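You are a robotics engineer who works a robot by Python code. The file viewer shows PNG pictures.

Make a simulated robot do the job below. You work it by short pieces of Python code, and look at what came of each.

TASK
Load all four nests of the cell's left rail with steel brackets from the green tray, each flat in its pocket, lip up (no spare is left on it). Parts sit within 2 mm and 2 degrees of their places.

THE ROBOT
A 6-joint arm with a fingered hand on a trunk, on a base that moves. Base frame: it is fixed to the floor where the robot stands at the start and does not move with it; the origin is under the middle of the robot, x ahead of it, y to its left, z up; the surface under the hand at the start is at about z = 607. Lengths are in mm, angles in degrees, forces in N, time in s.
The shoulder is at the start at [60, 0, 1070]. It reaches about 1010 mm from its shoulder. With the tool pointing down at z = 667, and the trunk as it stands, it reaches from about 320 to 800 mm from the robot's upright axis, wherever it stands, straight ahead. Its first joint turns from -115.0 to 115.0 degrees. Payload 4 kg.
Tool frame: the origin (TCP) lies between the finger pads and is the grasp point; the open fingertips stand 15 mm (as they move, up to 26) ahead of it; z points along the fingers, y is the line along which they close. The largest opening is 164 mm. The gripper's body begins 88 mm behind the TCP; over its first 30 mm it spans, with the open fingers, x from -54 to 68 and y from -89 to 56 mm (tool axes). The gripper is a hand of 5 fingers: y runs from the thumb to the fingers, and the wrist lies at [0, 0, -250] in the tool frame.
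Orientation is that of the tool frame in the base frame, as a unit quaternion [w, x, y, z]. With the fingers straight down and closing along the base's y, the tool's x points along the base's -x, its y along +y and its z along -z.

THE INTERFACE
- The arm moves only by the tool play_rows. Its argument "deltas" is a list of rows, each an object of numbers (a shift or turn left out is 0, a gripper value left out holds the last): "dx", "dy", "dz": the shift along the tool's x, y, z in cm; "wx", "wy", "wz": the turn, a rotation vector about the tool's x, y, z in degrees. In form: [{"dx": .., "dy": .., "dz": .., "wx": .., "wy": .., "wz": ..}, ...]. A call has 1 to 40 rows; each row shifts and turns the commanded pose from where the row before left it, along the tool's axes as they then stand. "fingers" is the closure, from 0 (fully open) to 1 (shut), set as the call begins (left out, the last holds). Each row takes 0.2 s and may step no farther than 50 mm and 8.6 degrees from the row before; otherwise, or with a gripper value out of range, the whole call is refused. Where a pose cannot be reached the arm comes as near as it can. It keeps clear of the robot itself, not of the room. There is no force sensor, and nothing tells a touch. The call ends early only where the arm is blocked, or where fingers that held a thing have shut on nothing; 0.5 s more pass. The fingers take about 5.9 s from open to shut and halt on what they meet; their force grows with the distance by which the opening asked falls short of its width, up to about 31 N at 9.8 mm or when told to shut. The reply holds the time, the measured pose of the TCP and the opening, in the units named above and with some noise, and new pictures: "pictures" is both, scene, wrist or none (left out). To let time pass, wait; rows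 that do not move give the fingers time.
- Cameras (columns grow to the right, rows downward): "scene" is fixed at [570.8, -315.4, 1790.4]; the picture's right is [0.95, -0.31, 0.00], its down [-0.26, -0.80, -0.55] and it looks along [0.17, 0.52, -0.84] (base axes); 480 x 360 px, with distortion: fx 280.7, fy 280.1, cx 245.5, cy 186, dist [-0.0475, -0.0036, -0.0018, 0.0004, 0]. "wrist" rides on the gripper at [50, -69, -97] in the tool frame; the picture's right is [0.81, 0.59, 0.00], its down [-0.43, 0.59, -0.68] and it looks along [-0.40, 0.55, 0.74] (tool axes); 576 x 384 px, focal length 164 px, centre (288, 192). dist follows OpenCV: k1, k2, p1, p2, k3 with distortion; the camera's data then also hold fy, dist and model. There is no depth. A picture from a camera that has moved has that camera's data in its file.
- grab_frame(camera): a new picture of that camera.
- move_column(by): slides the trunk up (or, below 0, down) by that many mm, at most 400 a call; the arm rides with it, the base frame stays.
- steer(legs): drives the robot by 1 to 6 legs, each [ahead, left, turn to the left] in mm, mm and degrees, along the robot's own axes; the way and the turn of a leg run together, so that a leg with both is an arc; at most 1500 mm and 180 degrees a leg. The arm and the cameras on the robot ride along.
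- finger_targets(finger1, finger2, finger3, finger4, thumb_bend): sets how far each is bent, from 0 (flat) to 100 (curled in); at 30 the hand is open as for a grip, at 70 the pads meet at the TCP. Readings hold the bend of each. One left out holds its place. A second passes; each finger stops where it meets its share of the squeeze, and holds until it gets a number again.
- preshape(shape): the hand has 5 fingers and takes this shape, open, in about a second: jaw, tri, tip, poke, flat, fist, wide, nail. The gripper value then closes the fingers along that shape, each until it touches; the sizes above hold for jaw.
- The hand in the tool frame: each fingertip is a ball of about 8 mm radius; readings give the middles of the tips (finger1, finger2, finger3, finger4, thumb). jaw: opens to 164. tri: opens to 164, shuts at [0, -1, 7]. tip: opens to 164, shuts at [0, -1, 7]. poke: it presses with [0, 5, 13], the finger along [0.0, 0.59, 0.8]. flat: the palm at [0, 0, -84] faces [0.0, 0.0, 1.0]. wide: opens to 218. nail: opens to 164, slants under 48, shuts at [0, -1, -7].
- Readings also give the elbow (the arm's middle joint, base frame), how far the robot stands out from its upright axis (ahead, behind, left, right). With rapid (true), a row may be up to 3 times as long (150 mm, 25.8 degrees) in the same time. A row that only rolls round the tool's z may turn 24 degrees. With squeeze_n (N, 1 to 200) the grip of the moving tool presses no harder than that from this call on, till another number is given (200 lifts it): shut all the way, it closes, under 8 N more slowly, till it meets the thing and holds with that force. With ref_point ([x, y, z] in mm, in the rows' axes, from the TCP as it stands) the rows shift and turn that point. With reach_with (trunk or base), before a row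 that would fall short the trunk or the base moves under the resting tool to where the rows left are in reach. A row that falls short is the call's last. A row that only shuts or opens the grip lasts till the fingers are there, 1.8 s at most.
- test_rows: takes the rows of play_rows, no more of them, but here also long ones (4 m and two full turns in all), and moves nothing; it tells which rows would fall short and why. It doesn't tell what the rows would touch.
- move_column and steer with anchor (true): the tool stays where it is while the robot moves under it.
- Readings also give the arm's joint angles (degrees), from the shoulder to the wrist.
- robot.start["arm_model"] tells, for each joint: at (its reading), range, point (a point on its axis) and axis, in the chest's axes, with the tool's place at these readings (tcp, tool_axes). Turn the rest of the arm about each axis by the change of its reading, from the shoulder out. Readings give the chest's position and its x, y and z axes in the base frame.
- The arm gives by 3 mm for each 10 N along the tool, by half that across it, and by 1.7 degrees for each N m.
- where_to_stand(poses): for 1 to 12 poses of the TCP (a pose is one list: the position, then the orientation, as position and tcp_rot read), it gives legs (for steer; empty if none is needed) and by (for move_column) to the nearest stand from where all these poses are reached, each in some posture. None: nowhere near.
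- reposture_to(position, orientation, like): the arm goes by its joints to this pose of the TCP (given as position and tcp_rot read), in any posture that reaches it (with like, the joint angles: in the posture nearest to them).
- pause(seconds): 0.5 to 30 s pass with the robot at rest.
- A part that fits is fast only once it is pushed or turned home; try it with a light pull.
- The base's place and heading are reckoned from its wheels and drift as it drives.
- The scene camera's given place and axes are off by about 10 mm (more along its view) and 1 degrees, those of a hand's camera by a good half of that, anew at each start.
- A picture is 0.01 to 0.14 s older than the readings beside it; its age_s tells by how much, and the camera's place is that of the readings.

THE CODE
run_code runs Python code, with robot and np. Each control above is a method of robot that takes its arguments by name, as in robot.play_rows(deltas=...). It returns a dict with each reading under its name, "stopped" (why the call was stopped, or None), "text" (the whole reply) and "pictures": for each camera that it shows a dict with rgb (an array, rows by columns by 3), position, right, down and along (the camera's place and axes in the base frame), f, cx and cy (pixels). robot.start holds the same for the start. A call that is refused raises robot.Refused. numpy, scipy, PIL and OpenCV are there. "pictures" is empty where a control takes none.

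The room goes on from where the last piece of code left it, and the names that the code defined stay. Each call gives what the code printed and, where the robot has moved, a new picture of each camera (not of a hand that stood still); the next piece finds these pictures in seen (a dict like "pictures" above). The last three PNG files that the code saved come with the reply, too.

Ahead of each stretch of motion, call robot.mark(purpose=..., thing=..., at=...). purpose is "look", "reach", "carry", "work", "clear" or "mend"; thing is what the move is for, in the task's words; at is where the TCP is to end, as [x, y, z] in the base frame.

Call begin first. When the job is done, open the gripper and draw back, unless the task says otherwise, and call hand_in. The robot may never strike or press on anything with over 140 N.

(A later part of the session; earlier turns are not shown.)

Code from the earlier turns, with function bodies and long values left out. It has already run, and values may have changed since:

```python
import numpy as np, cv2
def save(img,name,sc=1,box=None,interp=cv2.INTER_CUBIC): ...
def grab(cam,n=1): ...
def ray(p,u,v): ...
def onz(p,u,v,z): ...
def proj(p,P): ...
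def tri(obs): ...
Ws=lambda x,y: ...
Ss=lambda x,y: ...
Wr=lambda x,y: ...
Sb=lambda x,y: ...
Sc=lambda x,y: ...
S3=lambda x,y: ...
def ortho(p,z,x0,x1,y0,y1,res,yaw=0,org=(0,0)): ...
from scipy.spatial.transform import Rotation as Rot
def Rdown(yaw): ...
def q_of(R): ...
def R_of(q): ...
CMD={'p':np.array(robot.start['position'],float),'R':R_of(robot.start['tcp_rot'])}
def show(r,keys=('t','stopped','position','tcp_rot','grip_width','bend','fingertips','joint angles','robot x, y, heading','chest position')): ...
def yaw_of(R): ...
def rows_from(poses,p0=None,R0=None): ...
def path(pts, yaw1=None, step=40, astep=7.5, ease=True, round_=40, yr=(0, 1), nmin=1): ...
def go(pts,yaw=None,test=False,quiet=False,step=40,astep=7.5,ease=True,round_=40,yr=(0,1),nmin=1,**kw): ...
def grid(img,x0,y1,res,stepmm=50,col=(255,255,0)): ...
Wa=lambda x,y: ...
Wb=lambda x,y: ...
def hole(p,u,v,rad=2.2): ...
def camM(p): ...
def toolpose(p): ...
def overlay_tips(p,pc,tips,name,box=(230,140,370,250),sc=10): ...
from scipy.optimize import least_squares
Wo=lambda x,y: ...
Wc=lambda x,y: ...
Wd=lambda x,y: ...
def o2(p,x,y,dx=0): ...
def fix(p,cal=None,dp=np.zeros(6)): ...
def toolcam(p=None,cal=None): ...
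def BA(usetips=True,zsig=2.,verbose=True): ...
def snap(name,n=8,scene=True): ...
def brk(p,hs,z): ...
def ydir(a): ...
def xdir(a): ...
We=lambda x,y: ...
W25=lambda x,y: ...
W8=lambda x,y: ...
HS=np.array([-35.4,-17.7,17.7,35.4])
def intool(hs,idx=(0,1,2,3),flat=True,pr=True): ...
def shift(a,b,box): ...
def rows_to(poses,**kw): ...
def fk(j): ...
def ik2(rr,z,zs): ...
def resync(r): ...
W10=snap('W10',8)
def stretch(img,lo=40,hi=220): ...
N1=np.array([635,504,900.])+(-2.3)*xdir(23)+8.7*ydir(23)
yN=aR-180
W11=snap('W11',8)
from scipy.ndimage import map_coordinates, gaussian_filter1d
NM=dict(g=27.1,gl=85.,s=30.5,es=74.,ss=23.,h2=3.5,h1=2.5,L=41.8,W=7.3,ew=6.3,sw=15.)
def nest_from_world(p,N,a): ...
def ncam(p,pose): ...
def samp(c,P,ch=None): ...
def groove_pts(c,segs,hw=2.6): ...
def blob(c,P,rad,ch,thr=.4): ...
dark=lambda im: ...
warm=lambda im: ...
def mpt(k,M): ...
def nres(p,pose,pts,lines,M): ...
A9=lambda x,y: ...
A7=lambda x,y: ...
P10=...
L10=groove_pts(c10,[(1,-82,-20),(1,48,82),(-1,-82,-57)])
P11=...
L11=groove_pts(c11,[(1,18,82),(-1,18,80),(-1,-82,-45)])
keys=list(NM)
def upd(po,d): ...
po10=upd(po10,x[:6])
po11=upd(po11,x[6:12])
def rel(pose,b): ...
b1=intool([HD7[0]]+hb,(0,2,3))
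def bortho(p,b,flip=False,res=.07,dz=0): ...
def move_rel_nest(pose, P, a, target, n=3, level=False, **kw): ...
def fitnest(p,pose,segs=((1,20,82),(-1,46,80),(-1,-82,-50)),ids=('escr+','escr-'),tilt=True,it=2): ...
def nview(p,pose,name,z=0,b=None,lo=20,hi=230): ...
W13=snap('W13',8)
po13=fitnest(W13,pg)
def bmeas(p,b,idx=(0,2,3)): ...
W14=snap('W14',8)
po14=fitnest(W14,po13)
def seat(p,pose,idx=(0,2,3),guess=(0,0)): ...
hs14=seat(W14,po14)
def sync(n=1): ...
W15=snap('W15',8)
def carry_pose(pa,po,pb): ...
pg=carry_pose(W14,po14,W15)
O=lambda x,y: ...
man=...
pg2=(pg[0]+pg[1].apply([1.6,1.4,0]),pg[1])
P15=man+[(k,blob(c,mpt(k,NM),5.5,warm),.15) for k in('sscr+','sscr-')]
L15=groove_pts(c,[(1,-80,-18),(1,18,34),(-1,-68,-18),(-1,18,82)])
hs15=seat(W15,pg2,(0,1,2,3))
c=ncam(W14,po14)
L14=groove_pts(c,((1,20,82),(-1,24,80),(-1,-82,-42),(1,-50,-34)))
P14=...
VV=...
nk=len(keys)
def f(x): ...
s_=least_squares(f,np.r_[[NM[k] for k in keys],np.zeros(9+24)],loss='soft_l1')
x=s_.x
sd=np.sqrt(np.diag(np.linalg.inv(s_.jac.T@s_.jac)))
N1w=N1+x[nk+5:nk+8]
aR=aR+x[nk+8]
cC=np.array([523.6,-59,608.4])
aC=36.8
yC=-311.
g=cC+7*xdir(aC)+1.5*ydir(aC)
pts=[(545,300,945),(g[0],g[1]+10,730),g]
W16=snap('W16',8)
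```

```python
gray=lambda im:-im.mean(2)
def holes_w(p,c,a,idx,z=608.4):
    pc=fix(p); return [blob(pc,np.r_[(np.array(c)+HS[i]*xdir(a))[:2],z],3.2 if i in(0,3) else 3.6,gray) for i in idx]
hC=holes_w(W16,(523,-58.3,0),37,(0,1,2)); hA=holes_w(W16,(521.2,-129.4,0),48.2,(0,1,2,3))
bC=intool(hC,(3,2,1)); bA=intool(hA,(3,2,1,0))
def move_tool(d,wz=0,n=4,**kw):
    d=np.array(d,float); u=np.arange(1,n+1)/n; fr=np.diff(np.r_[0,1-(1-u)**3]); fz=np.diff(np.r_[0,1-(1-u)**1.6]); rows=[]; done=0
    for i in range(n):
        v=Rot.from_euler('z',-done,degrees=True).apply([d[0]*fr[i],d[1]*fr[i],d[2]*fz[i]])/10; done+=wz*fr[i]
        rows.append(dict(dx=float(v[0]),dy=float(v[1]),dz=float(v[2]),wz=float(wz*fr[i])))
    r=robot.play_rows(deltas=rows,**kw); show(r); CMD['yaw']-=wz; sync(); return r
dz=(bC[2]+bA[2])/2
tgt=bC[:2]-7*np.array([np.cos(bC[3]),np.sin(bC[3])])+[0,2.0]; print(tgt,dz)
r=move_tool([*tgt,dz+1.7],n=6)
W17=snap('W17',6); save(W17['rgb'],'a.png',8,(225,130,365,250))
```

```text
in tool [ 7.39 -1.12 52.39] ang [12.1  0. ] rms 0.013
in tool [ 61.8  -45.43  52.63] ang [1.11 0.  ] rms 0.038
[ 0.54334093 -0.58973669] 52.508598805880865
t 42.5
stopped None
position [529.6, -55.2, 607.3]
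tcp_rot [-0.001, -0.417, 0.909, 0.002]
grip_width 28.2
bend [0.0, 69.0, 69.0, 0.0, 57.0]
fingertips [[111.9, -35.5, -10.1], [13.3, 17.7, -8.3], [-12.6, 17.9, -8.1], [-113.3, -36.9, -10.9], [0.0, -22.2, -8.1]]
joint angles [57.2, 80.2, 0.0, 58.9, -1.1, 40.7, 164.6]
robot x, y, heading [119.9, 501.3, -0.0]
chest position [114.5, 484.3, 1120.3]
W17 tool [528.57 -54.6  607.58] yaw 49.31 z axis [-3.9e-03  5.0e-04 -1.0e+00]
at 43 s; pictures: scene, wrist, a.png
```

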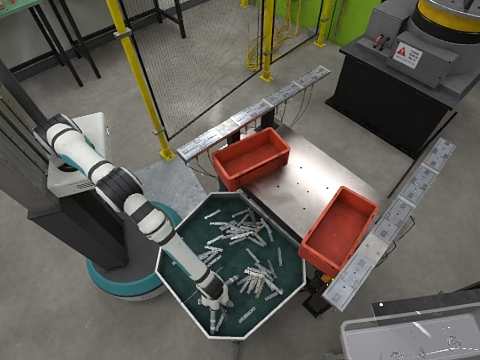

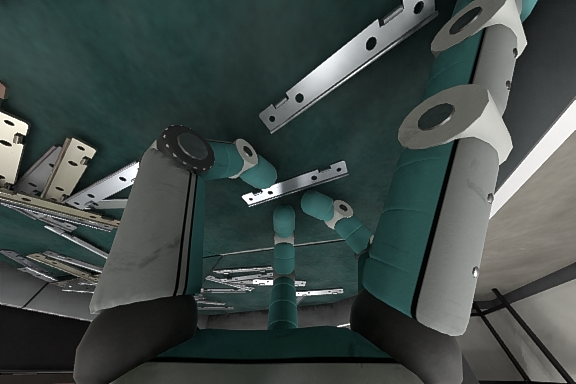

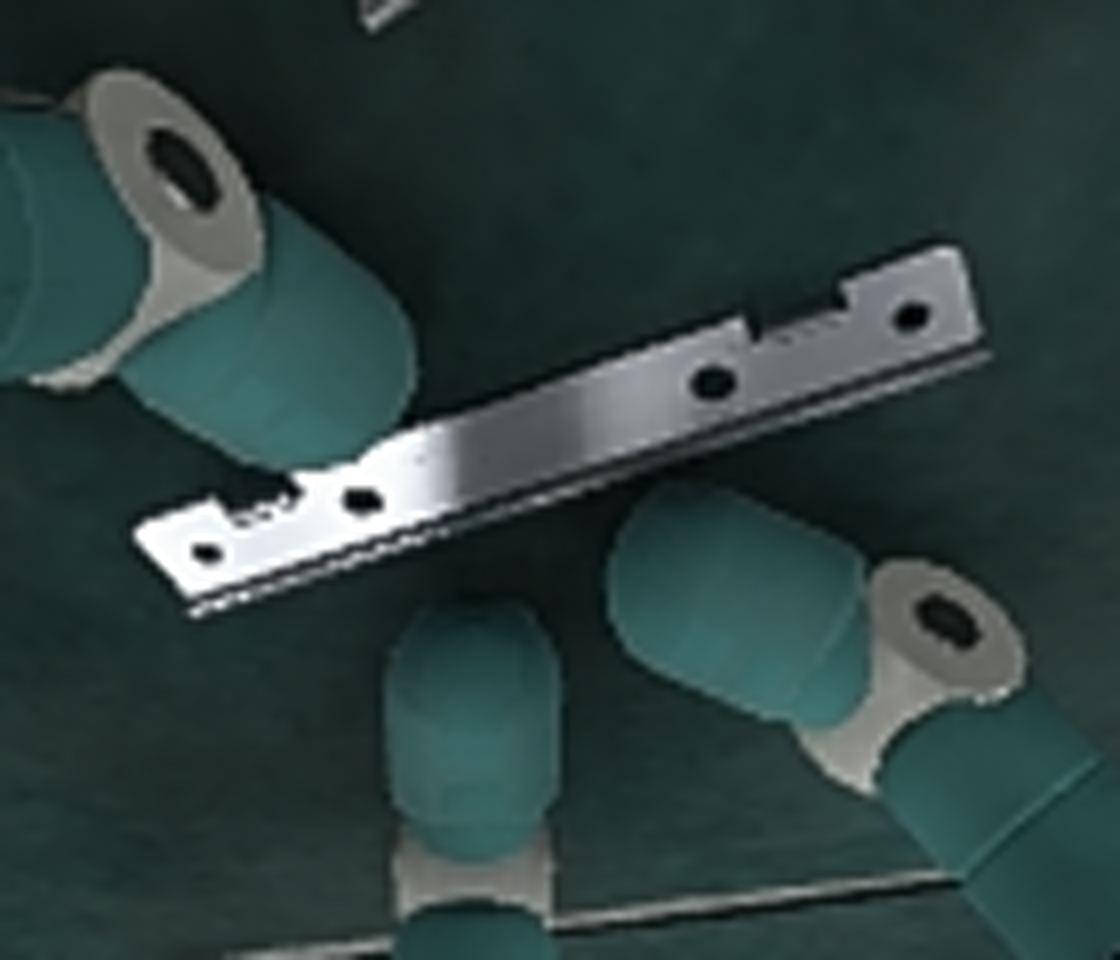

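```python
h=[hole(W17,*W8(*q),rad=rr) for q,rr in [((207,553),2.6),((362,500),3.2),((713,383),3.8),((911,316),3.4)]]
b=intool(h)
ddz=float(np.clip(b[2]+2.7,-1,2)); print(ddz)
r=robot.play_rows(deltas=[dict(dz=ddz/10),{},{},{},{}],fingers=0.98,squeeze_n=5); show(r); sync()
W18=snap('W18',6); save(W18['rgb'],'a.png',8,(225,130,365,250))
```

```text
in tool [ 6.8  -0.7  -0.82] ang [12.01  0.  ] rms 0.047
1.875621697611532
t 44.0
stopped None
position [530.3, -54.6, 606.8]
tcp_rot [-0.001, -0.418, 0.909, -0.001]
grip_width 11.6
bend [10.0, 73.0, 73.0, 10.0, 61.0]
fingertips [[107.0, -34.8, -5.9], [8.1, 10.7, -8.5], [-7.4, 10.9, -8.4], [-106.7, -35.0, -6.5], [-0.1, -13.0, -7.9]]
joint angles [57.1, 80.3, 0.0, 58.8, -1.0, 40.5, 164.6]
robot x, y, heading [119.9, 501.3, -0.0]
chest position [114.3, 484.6, 1120.4]
W18 tool [529.54 -55.49 607.97] yaw 49.37 z axis [-1.0e-04 -3.3e-03 -1.0e+00]
at 44 s; pictures: scene, wrist, a.png
```

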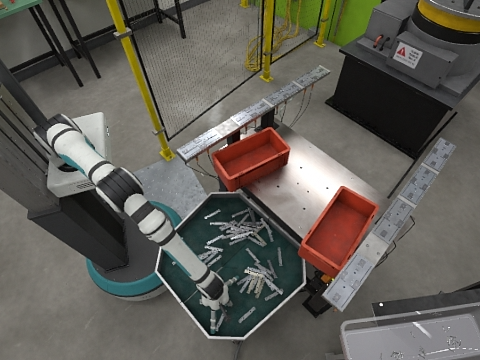

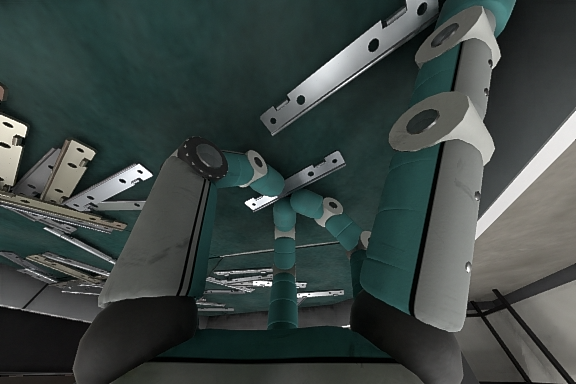

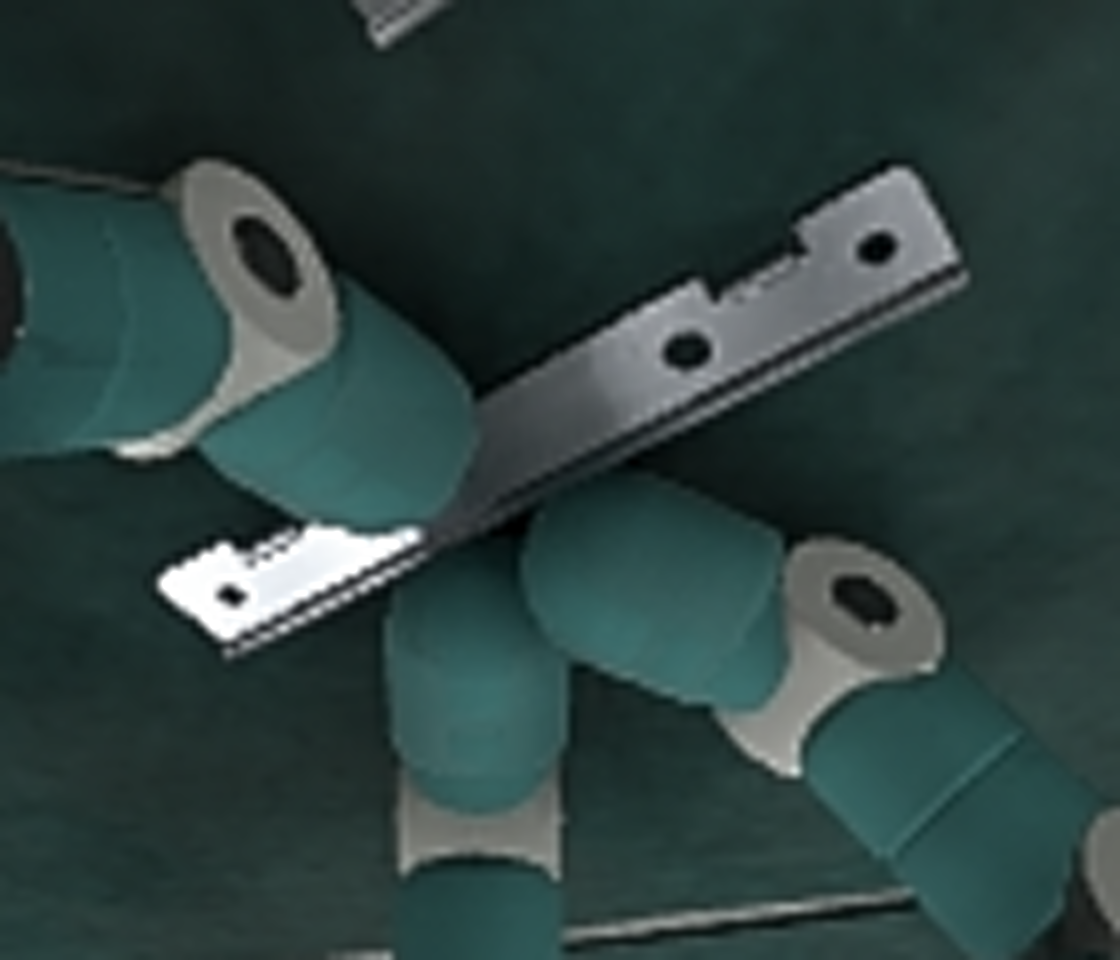

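```python
N2=N1w+287.5*xdir(aR)
robot.mark(purpose='carry',thing='steel bracket to the second nest of the left rail',at=[float(N2[0]),float(N2[1]),906])
r=robot.play_rows(deltas=[dict(dz=-.8)]*7); show(r); sync()
W19=snap('W19',8); save(W19['rgb'],'a.png',8,(225,130,365,250))
b2=intool([hole(W18,*W8(*q),rad=rr) for q,rr in [((232,595),2.6),((687,350),3.8),((877,247),3.4)]],(0,2,3))
b2=intool(bmeas(W19,b2),(0,2,3))
g=N2-Rdown(yN).apply(b2[:3]); g[2]=928
pts=[(535,-30,800),(640,260,965),(g[0]-15,g[1]-20,965),g]
go(pts,yN,step=42,astep=8.3,round_=110,yr=(0.03,.92),test=True)
```

```text
t 45.9
stopped None
position [528.3, -54.9, 662.5]
tcp_rot [-0.002, -0.417, 0.909, 0.002]
grip_width 11.1
bend [15.0, 73.0, 73.0, 17.0, 61.0]
fingertips [[101.7, -33.6, -0.7], [8.1, 10.7, -8.5], [-7.4, 10.9, -8.4], [-98.4, -32.6, 1.6], [-0.2, -13.6, -8.3]]
joint angles [57.1, 72.3, 0.0, 65.5, -1.1, 41.9, 164.7]
robot x, y, heading [119.9, 501.3, -0.0]
chest position [114.4, 484.4, 1120.3]
W19 tool [528.53 -53.91 664.04] yaw 49.28 z axis [-0.0038  0.0013 -1.    ]
in tool [ 6.85 -2.97 -2.62] ang [0.72 0.  ] rms 0.073
hole shift px [[0.12, -0.2], [-0.16, -0.73], [-0.36, -1.08]]
in tool [ 7.01 -3.36 -2.51] ang [0.13 0.  ] rms 0.041
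24 every row is in reach
fingertips at the last pose, as now bent (base frame): [[971.0, 688.0, 926.0], [902.0, 610.0, 934.0], [888.0, 604.0, 934.0], [786.0, 609.0, 924.0], [884.0, 630.0, 933.0]]
at 46 s; pictures: scene, wrist, a.png
```

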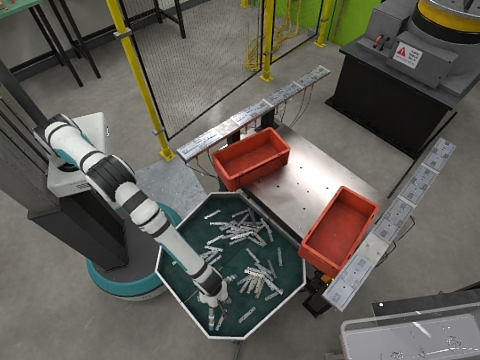

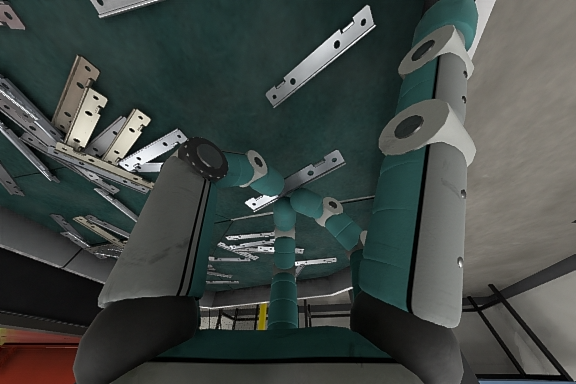

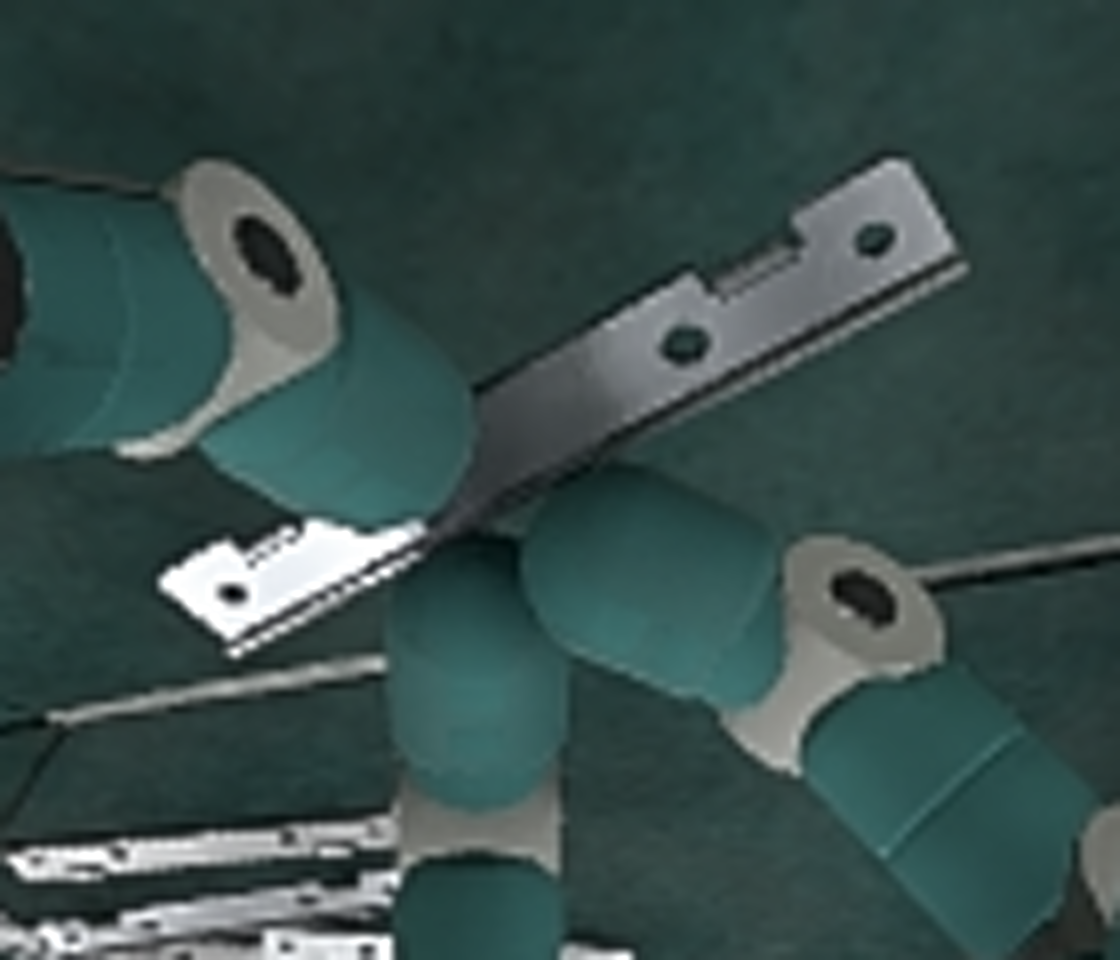

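```python
g[2]=924; pts[-1]=g
r=go(pts,yN,step=42,astep=8.3,round_=110,yr=(0.03,.92)); sync()
W20=snap('W20',8); pg=nest_from_world(W20,N2,aR); nview(W20,pg,'a.png',b=b2)
```

```text
t 51.9
stopped None
position [888.6, 617.2, 922.8]
tcp_rot [0.002, 0.979, 0.202, -0.002]
grip_width 10.8
bend [15.0, 73.0, 73.0, 17.0, 61.0]
fingertips [[101.7, -33.6, -0.7], [8.4, 10.4, -8.1], [-8.0, 10.2, -7.9], [-98.4, -32.6, 1.6], [0.1, -14.4, -7.9]]
joint angles [-10.1, 61.3, 0.0, 46.5, -0.7, 72.6, 77.3]
robot x, y, heading [119.9, 501.3, -0.0]
chest position [116.6, 487.6, 1119.6]
rows 24 err [ 1.4  0.6 -1.2] yaw -156.68
W20 tool [890.36 615.24 923.82] yaw -156.63 z axis [-9.0e-04 -5.3e-03 -1.0e+00]
at 52 s; pictures: scene, wrist, a.png
```

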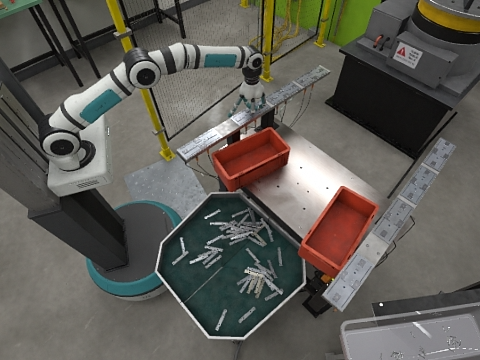

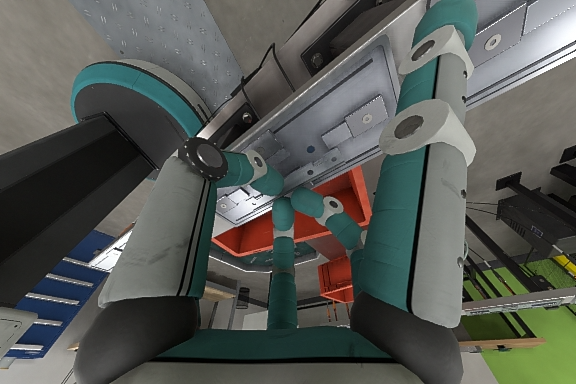

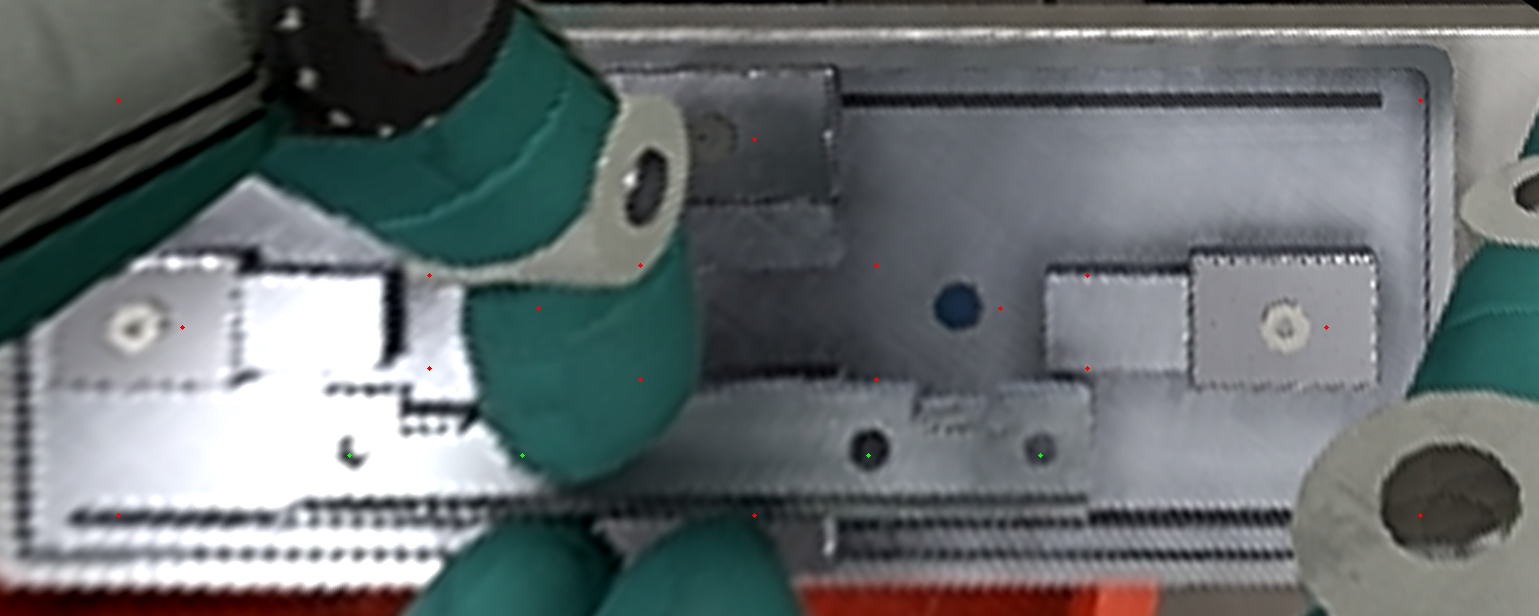

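```python
def shiftpose(po,d): return (po[0]+po[1].apply(d),po[1])
def bupdate(p,b,idx=(0,2,3),sg=(.5,.1,.1)):
    # new in-hand pose with the height kept near the one measured against the green tray
    hs=np.array(bmeas(p,b,idx)); tc=toolcam(); s_=HS[list(idx)]
    def f(x): return np.r_[((proj(tc,x[:3]+s_[:,None]*np.array([np.cos(x[3]),np.sin(x[3]),0]))-hs)/np.array(sg)[:,None]).ravel(),(x[2]-b[2])/.25,(x[3]-b[3])/.01]
    x=np.r_[least_squares(f,b[:4]).x,0]; print('in hand',x[:3].round(2),np.degrees(x[3]).round(2)); return x
po20=fitnest(W20,shiftpose(pg,[-5.6,0,0]),ids=('escr+','escr-','sens+'),segs=((1,20,82),(-1,50,66),(-1,-82,-62)))
b2=bupdate(W20,b2); P,a=rel(po20,b2)
r,pg=move_rel_nest(po20,P,a,(0,0,11),n=4); sync()
W21=snap('W21',8); po21=fitnest(W21,pg,segs=((1,20,82),(-1,22,62),(-1,-82,-50))); b2=bupdate(W21,b2); P,a=rel(po21,b2); nview(W21,po21,'a.png',b=b2)
```

```text
nest fit rms 0.66 max 2.59
hole shift px [[-0.11, -0.12], [-0.24, -0.7], [-0.4, -0.68]]
in hand [ 7.06 -3.78 -2.36] -0.04
bracket in nest [ 7.55 -2.44 23.23] ang 0.02 tool z in nest [-0.0031 -0.0046 -1.    ]
t 53.2
stopped None
position [883.2, 616.2, 912.0]
tcp_rot [0.002, 0.979, 0.202, -0.001]
grip_width 10.8
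bend [15.0, 73.0, 73.0, 17.0, 61.0]
fingertips [[101.7, -33.6, -0.7], [10.0, 9.9, -7.0], [-8.0, 10.2, -7.9], [-98.4, -32.6, 1.6], [0.1, -14.4, -7.9]]
joint angles [-10.1, 60.4, 0.0, 49.8, -0.7, 70.1, 77.3]
robot x, y, heading [119.9, 501.3, -0.0]
chest position [116.6, 487.6, 1119.6]
W21 tool [885.53 614.02 911.52] yaw -156.61 z axis [ 6.0e-04 -4.5e-03 -1.0e+00]
nest fit rms 0.32 max 0.65
hole shift px [[-0.03, 0.31], [-0.02, -0.4], [-0.38, -0.47]]
in hand [ 7.07 -3.82 -2.17] -0.47
bracket in nest [ 2.05 -1.13 10.88] ang 0.48 tool z in nest [-0.0021 -0.0025 -1.    ]
at 53 s; pictures: scene, wrist, a.png
```

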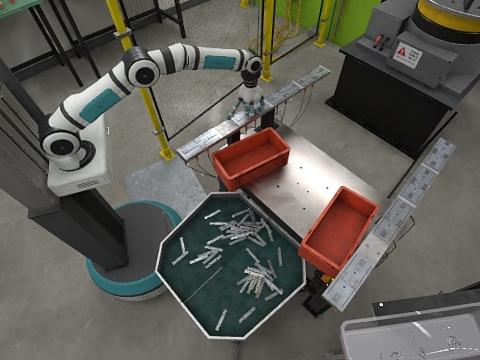

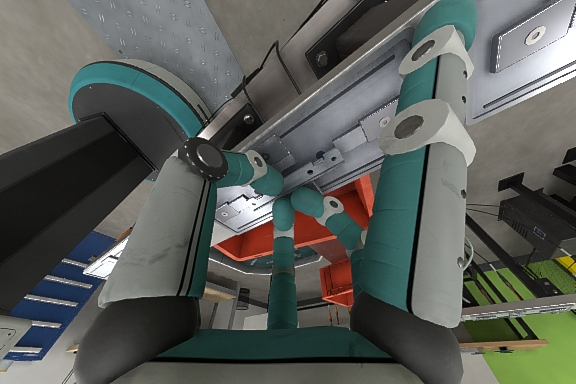

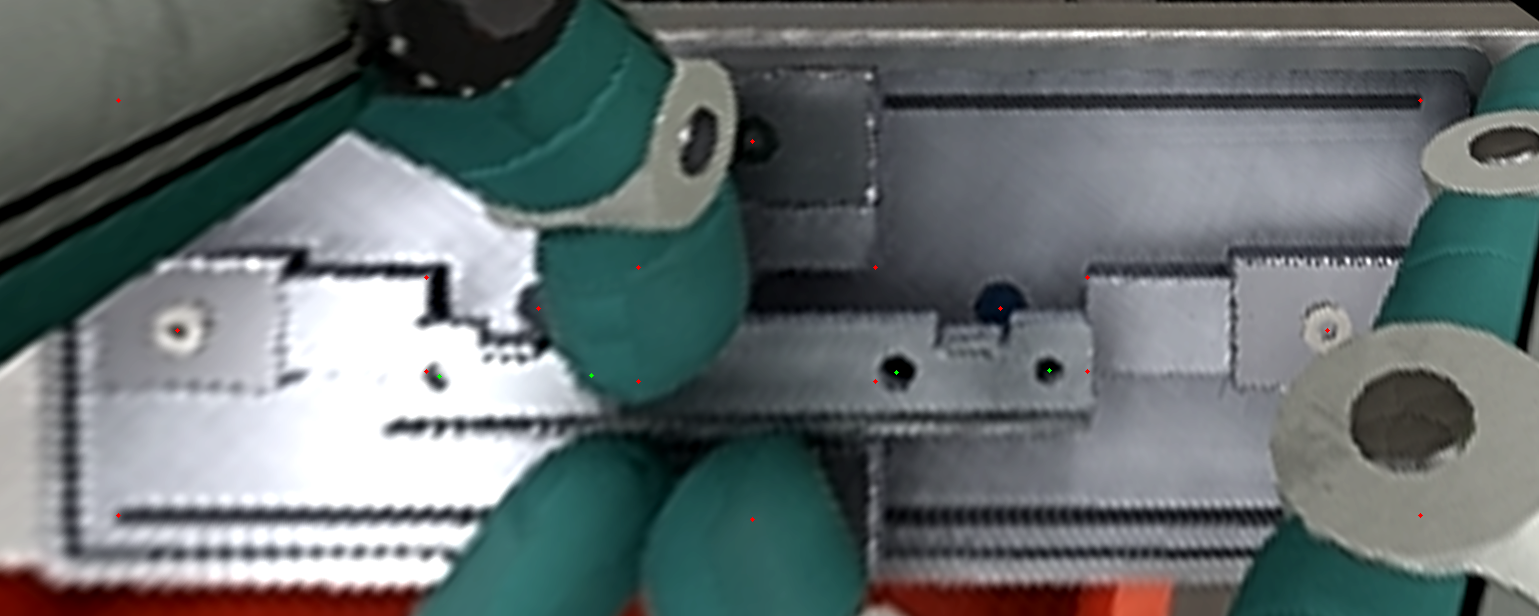

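```python
r,pg=move_rel_nest(po21,P,a*.5,(0,0,6.3),n=3); sync()
W22=snap('W22',8); po22=fitnest(W22,pg,segs=((1,20,82),(-1,22,58),(-1,-82,-44))); b2=bupdate(W22,b2); P,a=rel(po22,b2); nview(W22,po22,'a.png',b=b2)
```

```text
t 54.1
stopped None
position [879.1, 617.0, 905.8]
tcp_rot [0.0, 0.98, 0.198, 0.0]
grip_width 10.8
bend [15.0, 73.0, 73.0, 17.0, 61.0]
fingertips [[102.1, -31.8, -1.7], [10.0, 9.9, -7.0], [-8.0, 10.2, -7.9], [-98.4, -32.0, 0.7], [0.1, -14.4, -7.9]]
joint angles [-10.2, 60.1, 0.0, 51.1, -0.6, 69.2, 77.9]
robot x, y, heading [119.9, 501.3, -0.0]
chest position [116.4, 487.5, 1119.7]
W22 tool [882.82 615.78 907.15] yaw -157.07 z axis [-8.0e-04 -2.2e-03 -1.0e+00]
nest fit rms 2.03 max 9.12
hole shift px [[-0.09, 0.21], [0.14, -0.07], [-0.0, 0.01]]
in hand [ 7.09 -3.75 -2.09] -0.5
bracket in nest [0.23 1.15 6.53] ang -0.08 tool z in nest [-0.0037 -0.0028 -1.    ]
at 54 s; pictures: scene, wrist, a.png
```

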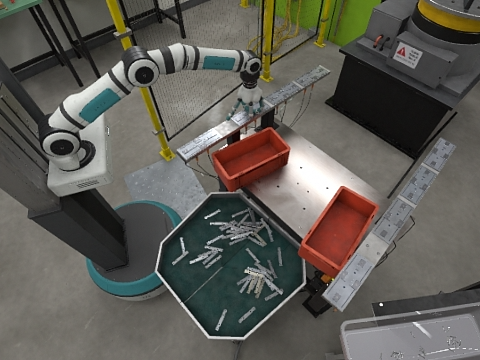

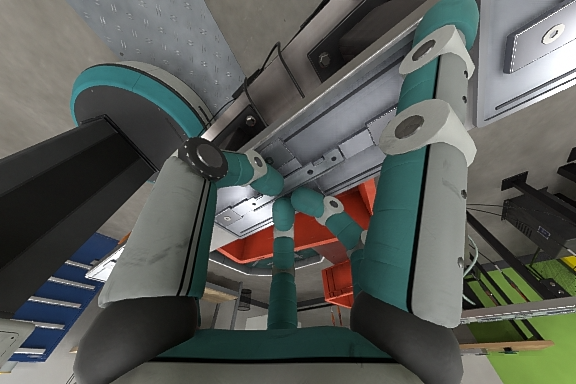

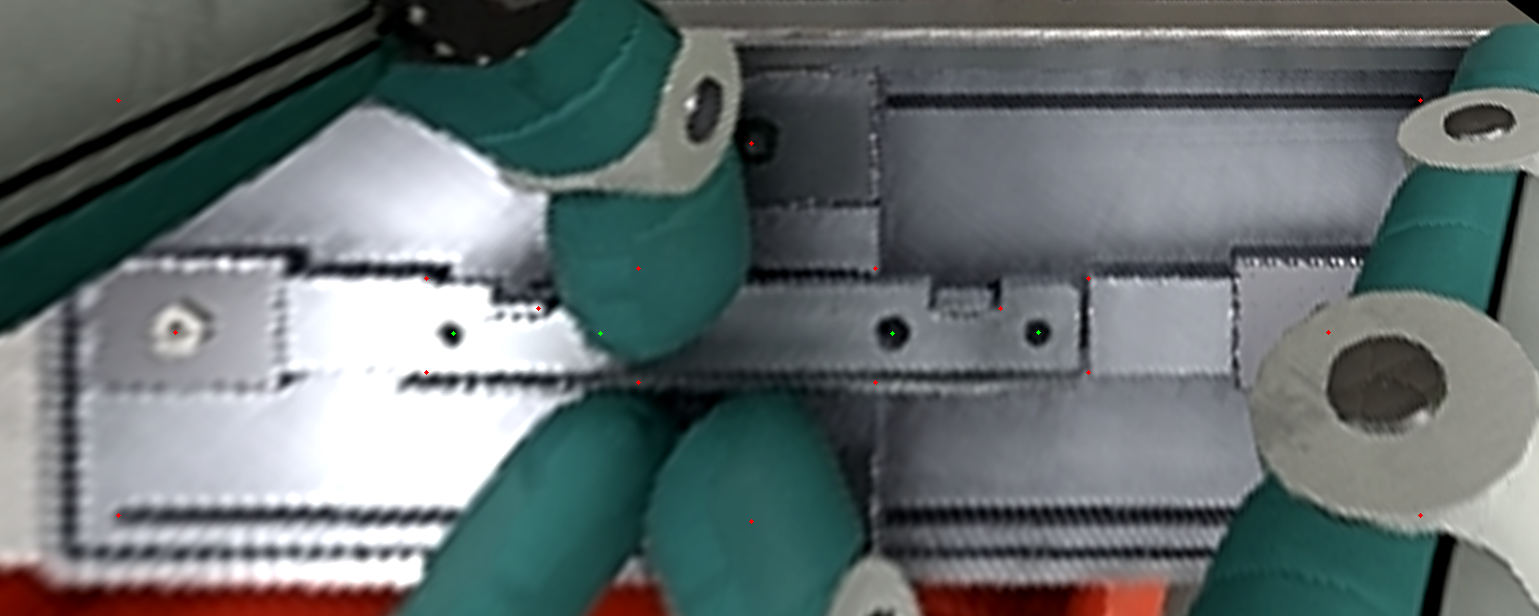

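```python
REF=(W21,po21)
XF=[(59.5,-5,5,4.0),(15.,16.5,25,4.7)]
def xprof(c,x0,y0,y1,z,hw=3.5):
    xs=np.arange(x0-hw,x0+hw+.01,.05); ys=np.arange(y0,y1,.3); X,Y=np.meshgrid(xs,ys)
    return xs,gaussian_filter1d(samp(c,np.stack([X.ravel(),Y.ravel(),z+0*X.ravel()],1)).reshape(X.shape).mean(0),6)
def xline(c,F):
    xs,pr=xprof(c,*F,hw=2.2); k=np.argmin(pr-np.linspace(pr[0],pr[-1],len(pr))); return xs[k]
XR=[xline(ncam(*REF),F) for F in XF]; print(XR,[xline(ncam(W20,po20),F) for F in XF],[xline(ncam(W14,fitnest(W14,po14)),F) for F in XF])
def fitnest2(p,pose,segs=((1,20,78),(-1,22,58),(-1,-82,-44)),ids=('escr-',),it=3):
    for k in range(it):
        c=ncam(p,pose); P=[(i,blob(c,mpt(i,NM),5.5 if 'scr' in i else 5,warm if 'scr' in i else dark),.15) for i in ids]; L=groove_pts(c,segs)
        XO=[proj(c,[xline(c,F),(F[1]+F[2])/2,F[3]])[0] for F in XF]
        up=toolpose(p)[1].inv().apply([0,0,1.])
        def f(d):
            q=upd(pose,d); cc=ncam(p,q)
            return np.r_[nres(p,q,P,L,NM),np.degrees(q[1].inv().apply(up)[:2])/.2,[(onz(cc,*uv,F[3])[0]-x0)/sg for uv,F,x0,sg in zip(XO,XF,XR,(.15,.3))]]
        s=least_squares(f,np.zeros(6),loss='soft_l1'); pose=upd(pose,s.x)
    print('nest fit rms',np.sqrt(np.mean(s.fun**2)).round(2),'max',abs(s.fun).max().round(2)); return pose
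po22=fitnest2(W22,po22); P,a=rel(po22,b2)
r,pg=move_rel_nest(po22,P,0,(P[0]*.5,0.1,6.0),n=1); sync()
W23=snap('W23',8); po23=fitnest2(W23,pg); b2=bupdate(W23,b2); P,a=rel(po23,b2); nview(W23,po23,'a.png',b=b2)
```

```text
nest fit rms 0.32 max 0.7
nest fit rms 0.32 max 0.7
[np.float64(59.74999999999986), np.float64(16.000000000000046)] [np.float64(59.649999999999864), np.float64(13.750000000000014)] [np.float64(59.49999999999987), np.float64(16.100000000000048)]
nest fit rms 0.27 max 0.45
bracket in nest [0.02 1.09 6.52] ang -0.07 tool z in nest [-0.002  -0.0024 -1.    ]
t 54.6
stopped None
position [880.4, 616.6, 906.4]
tcp_rot [0.0, 0.98, 0.197, -0.002]
grip_width 10.8
bend [14.0, 73.0, 73.0, 16.0, 61.0]
fingertips [[102.2, -32.5, -2.2], [10.0, 9.9, -7.0], [-8.0, 10.2, -7.9], [-100.0, -33.4, -0.1], [0.1, -14.4, -7.9]]
joint angles [-10.1, 60.3, 0.0, 50.7, -0.6, 69.4, 77.8]
robot x, y, heading [119.9, 501.3, -0.0]
chest position [116.3, 487.6, 1119.7]
W23 tool [881.96 615.72 906.49] yaw -157.13 z axis [-2.6e-03  1.0e-04 -1.0e+00]
nest fit rms 0.33 max 0.8
hole shift px [[-0.22, 0.23], [0.07, -0.03], [-0.08, 0.04]]
in hand [ 7.07 -3.68 -2.02] -0.52
bracket in nest [-0.19  0.74  6.05] ang -0.04 tool z in nest [-2.5e-03  1.0e-04 -1.0e+00]
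at 55 s; pictures: scene, wrist, a.png
```

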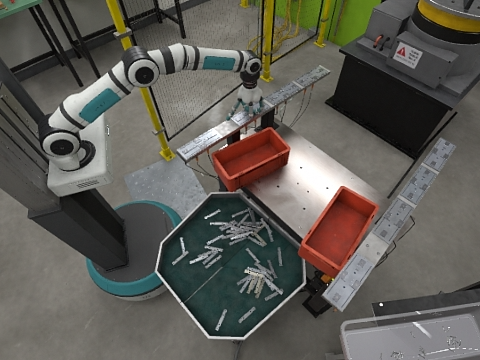

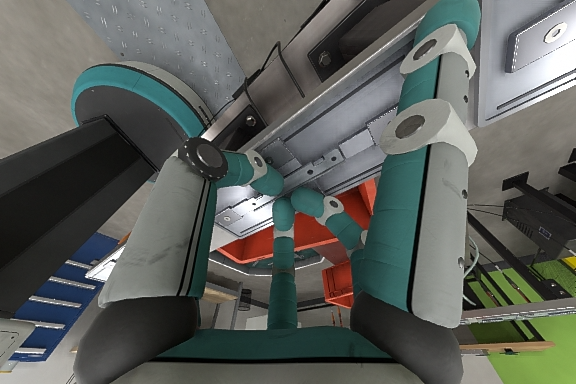

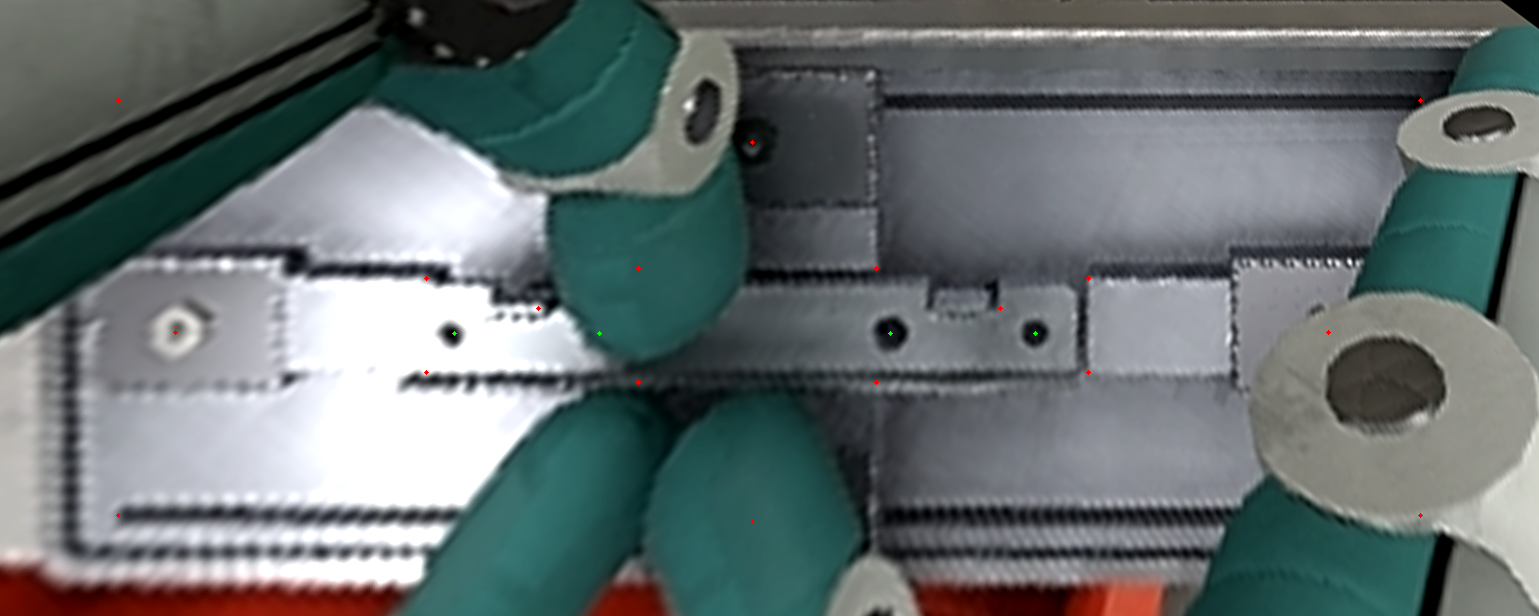

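```python
robot.mark(purpose='clear',thing='steel bracket in the second nest',at=[845,575,955])
r=robot.play_rows(deltas=[dict(dy=.04,dz=.05),{},{}],fingers=0.86); show(r); sync()
W24=snap('W24',8); po24=fitnest2(W24,po23); nview(W24,po24,'a.png')
def seat(p,pose,idx=(0,2,3),guess=(0,0),z=1.7):
    c=ncam(p,pose); hs=[blob(c,(HS[i]+guess[0],guess[1],z),3.0 if i in(0,3) else 3.4,gray) for i in idx]
    P=np.array([onz(c,*q,z) for q in hs]); d=P[-1]-P[0]
    print('holes',P[:,:2].round(2).tolist(),'centre',((P[0]+P[-1])/2)[:2].round(2),'len',np.linalg.norm(d).round(2),'ang',np.degrees(np.arctan2(d[1],d[0])).round(2)); return hs
hs24=seat(W24,po24)
```

```text
t 56.5
stopped None
position [879.9, 616.3, 906.0]
tcp_rot [0.003, 0.98, 0.198, -0.001]
grip_width 24.0
bend [0.0, 71.0, 70.0, 0.0, 58.0]
fingertips [[112.4, -36.7, -10.7], [10.3, 15.9, -6.7], [-10.5, 16.0, -6.5], [-112.2, -36.3, -10.4], [0.1, -19.8, -6.3]]
joint angles [-10.1, 60.1, 0.0, 51.3, -0.7, 68.9, 77.8]
robot x, y, heading [119.9, 501.3, -0.0]
chest position [114.6, 488.5, 1120.0]
W24 tool [881.66 613.74 906.05] yaw -157.19 z axis [ 0.0035 -0.002  -1.    ]
nest fit rms 0.3 max 0.72
holes [[-36.0, 0.54], [17.39, -0.33], [35.23, -0.45]] centre [-0.38  0.04] len 71.23 ang -0.8
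at 57 s; pictures: scene, wrist, a.png
```

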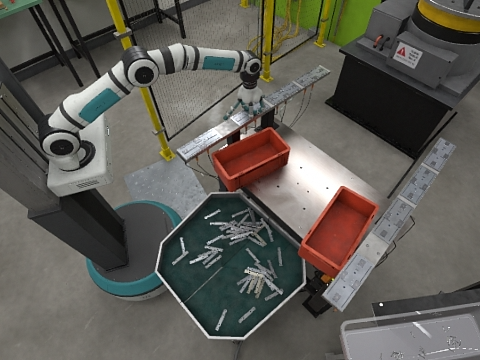

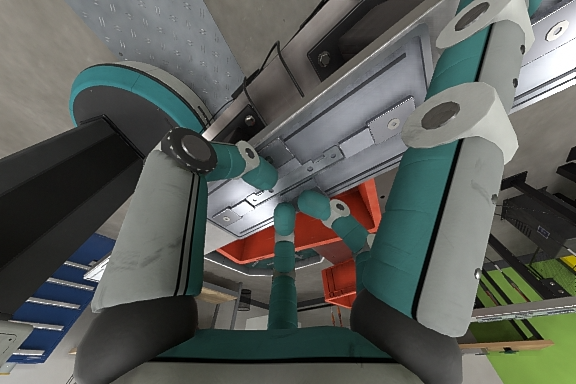

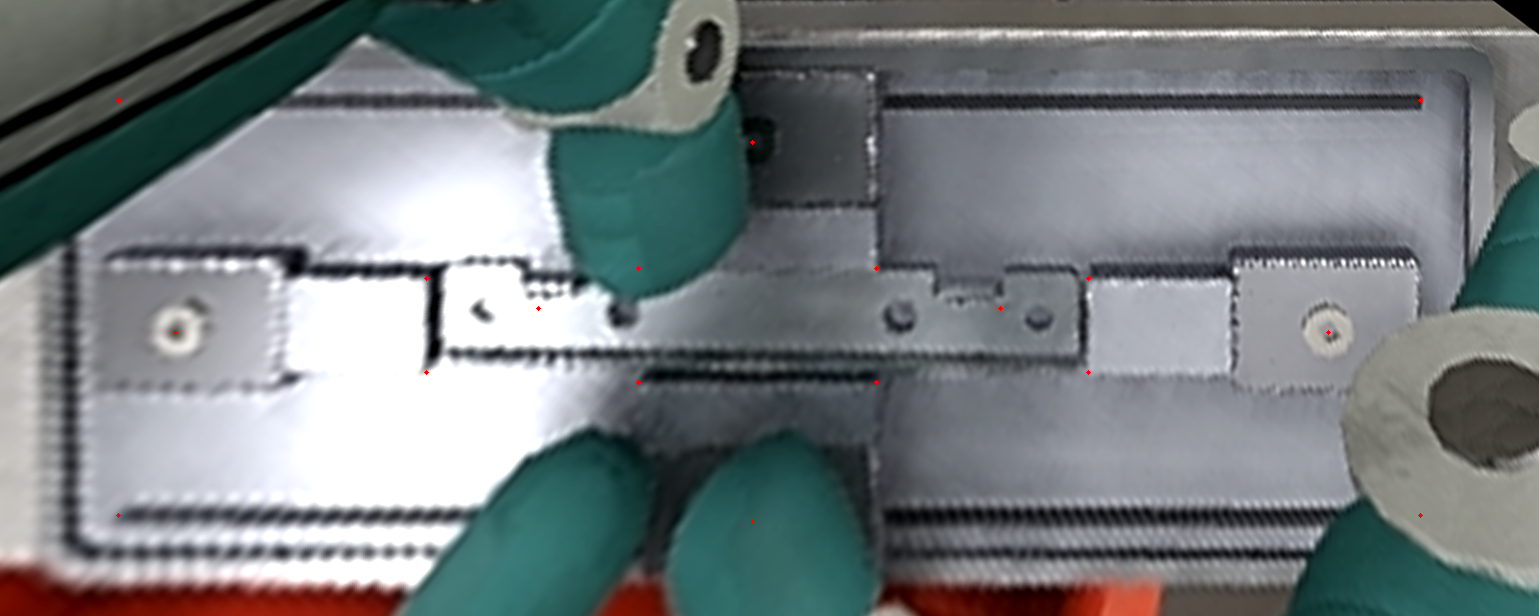

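```python
t,R=toolpose(W21); N2w=t+R.apply(po21[0]); print('N2',N2w)
p0=CMD['p'].copy(); g=p0-42*xdir(aR)-22*ydir(aR)+[0,0,50]
r=go([p0+[0,0,35],g],CMD['yaw']-8,step=25,round_=25,yr=(.4,1)); sync()
W25_=snap('W25',8); pg=carry_pose(W24,po24,W25_)
def topfit(p,pg):
    return fitnest(p,pg,segs=[(1,-80,-18),(1,18,34),(-1,-62,-18),(-1,18,76)],ids=('sscr+','sscr-'),it=3)
po25=topfit(W25_,pg); nview(W25_,po25,'a.png'); hs25=seat(W25_,po25,(0,1,2,3))
def flatcheck(pa,poa,ha,pb,pob,hb):
    for k,i in enumerate((0,2,3)): print(tri([(ncam(pa,poa),*ha[k]),(ncam(pb,pob),*hb[i])])[0].round(2))
flatcheck(W24,po24,hs24,W25_,po25,hs25)
hA=holes_w(W19,(521,-128,0),47.5,(0,1,2,3)); cA,aA=brk(fix(W19),hA,608.9); intool(hA,(3,2,1,0))
```

```text
N2 [888.18647129 620.54995966 902.78860813]
t 57.9
stopped None
position [851.0, 579.8, 954.0]
tcp_rot [-0.002, 0.992, 0.128, 0.003]
grip_width 23.1
bend [0.0, 71.0, 71.0, 0.0, 58.0]
fingertips [[112.5, -37.5, -10.3], [12.3, 15.6, -8.2], [-11.1, 15.3, -7.8], [-112.8, -35.7, -11.3], [0.1, -19.8, -6.3]]
joint angles [-7.4, 49.0, 0.0, 63.9, -0.4, 66.9, 83.1]
robot x, y, heading [119.9, 501.3, -0.0]
chest position [114.7, 488.2, 1119.9]
rows 5 err [ 0.9  0.3 -2. ] yaw -165.3
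W25 tool [851.83 577.4  954.28] yaw -165.22 z axis [ 0.0077  0.0043 -1.    ]
nest fit rms 0.16 max 0.42
holes [[-35.65, 0.76], [-18.13, 0.44], [17.37, 0.03], [34.99, -0.19]] centre [-0.33  0.29] len 70.65 ang -0.77
[-35.47   0.91   2.31]
[17.44  0.06  2.17]
[35.11 -0.25  1.85]
centre [ 523.24 -127.54  608.9 ] len 73.26 ang 44.15
in tool [ 58.98 -44.84  50.95] ang [4.58 0.  ] rms 1.805
at 58 s; pictures: scene, wrist, a.png
```

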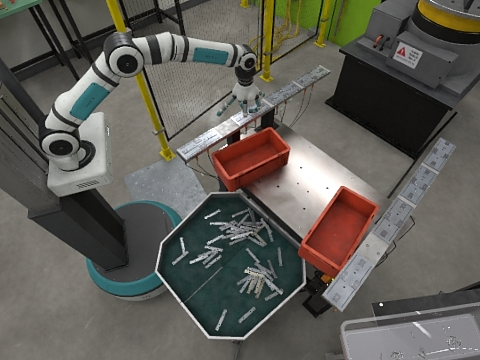

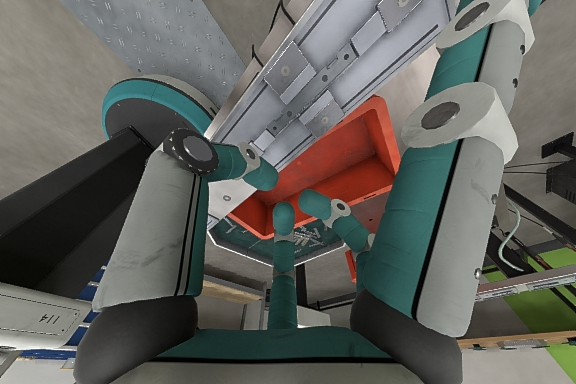

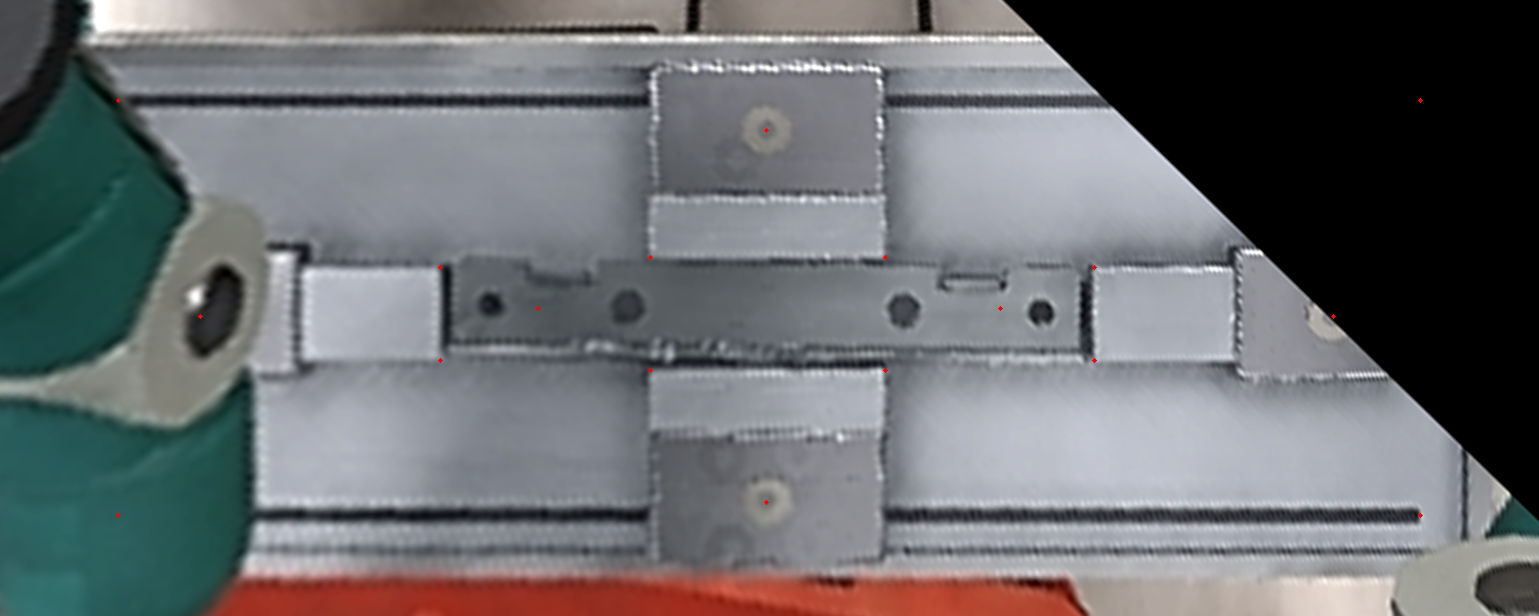

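```python
hA=[hole(W19,*q,rad=rr) for q,rr in [((362,22),5.5),((336,44),5.5),((293,81),4.5),((273,97),3.5)]]
cA,aA=brk(fix(W19),hA,609.5); hA=holes_w(W19,cA,aA,(0,1,2,3),609.5); cA,aA=brk(fix(W19),hA,609.5); intool(hA,(3,2,1,0))
F1=np.array([112.4,-36.7,-10.7])
def Rtilt(yaw,tl): return Rdown(yaw)*Rot.from_euler('y',-tl,degrees=True)
yA=-308.
print(Rtilt(yA,6).apply(F1), Rtilt(yA,6).apply([-112.4,-36.7,-10.7]))
tip=cA+2*xdir(aA)-1*ydir(aA); tip[2]=608.6+8+18
g=tip-Rtilt(yA,6).apply(F1); print(g)
pts=[(640,290,955),(g[0]+5,g[1]+25,760),g]
ps,y1=path(pts,yA,step=42,astep=8.0,round_=110,yr=(0,.9))
n=len(ps); ps=[(p,R*Rot.from_euler('y',-6*np.clip((i+1-n*.5)/(n*.4),0,1),degrees=True)) for i,(p,R) in enumerate(ps)]
rows=rows_from(ps); print(n,robot.test_rows(deltas=rows)['text'])
for p,R in ps: print(p.round(0),(p+R.apply(F1)).round(0),(p+R.apply(F1*[-1,1,1])).round(0))
```

```text
centre [ 524.64 -128.35  609.5 ] len 71.64 ang 48.69
centre [ 524.68 -128.36  609.5 ] len 71.59 ang 48.71
in tool [ 58.77 -46.09  52.74] ang [0.55 0.  ] rms 0.034
[ -40.58985779 -111.56333015   -1.10761499] [97.05266834 64.61106942 22.39038355]
[567.33809464 -15.95771787 635.70761499]
22 every row is in reach
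fingertips at the last pose, as now bent (base frame): [[528.0, -130.0, 636.0], [548.0, -19.0, 644.0], [562.0, -2.0, 646.0], [665.0, 47.0, 660.0], [583.0, -32.0, 645.0]]
[842. 567. 954.] [944. 625. 965.] [724. 580. 965.]
[824. 542. 954.] [932. 590. 965.] [708. 568. 965.]
[800. 510. 954.] [914. 542. 965.] [689. 551. 965.]
[776. 477. 954.] [893. 494. 965.] [672. 533. 965.]
[753. 445. 954.] [871. 446. 965.] [657. 514. 965.]
[729. 412. 955.] [846. 397. 965.] [643. 494. 965.]
[705. 380. 955.] [819. 349. 965.] [632. 472. 965.]
[683. 347. 953.] [791. 300. 963.] [622. 448. 963.]
[662. 312. 946.] [764. 252. 957.] [616. 421. 957.]
[645. 278. 935.] [737. 204. 946.] [614. 392. 946.]
[631. 244. 919.] [713. 158. 930.] [616. 361. 930.]
[621. 210. 899.] [690. 114. 909.] [622. 328. 911.]
[613. 178. 877.] [668.  73. 885.] [630. 294. 890.]
[605. 145. 854.] [646.  34. 861.] [638. 258. 869.]
[597. 113. 832.] [622.  -3. 837.] [645. 220. 848.]
[590.  81. 809.] [599. -38. 813.] [652. 180. 826.]
[582.  50. 784.] [575. -68. 786.] [657. 141. 802.]
[576.  24. 754.] [553. -93. 755.] [662. 103. 774.]
[571.   3. 720.] [ 533. -109.  720.] [667.  70. 741.]
[569.  -7. 681.] [ 529. -118.  680.] [666.  58. 703.]
[568. -13. 651.] [ 527. -124.  650.] [665.  52. 674.]
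[567. -16. 636.] [ 527. -128.  635.] [664.  49. 658.]
at 58 s; pictures: scene, wrist
```

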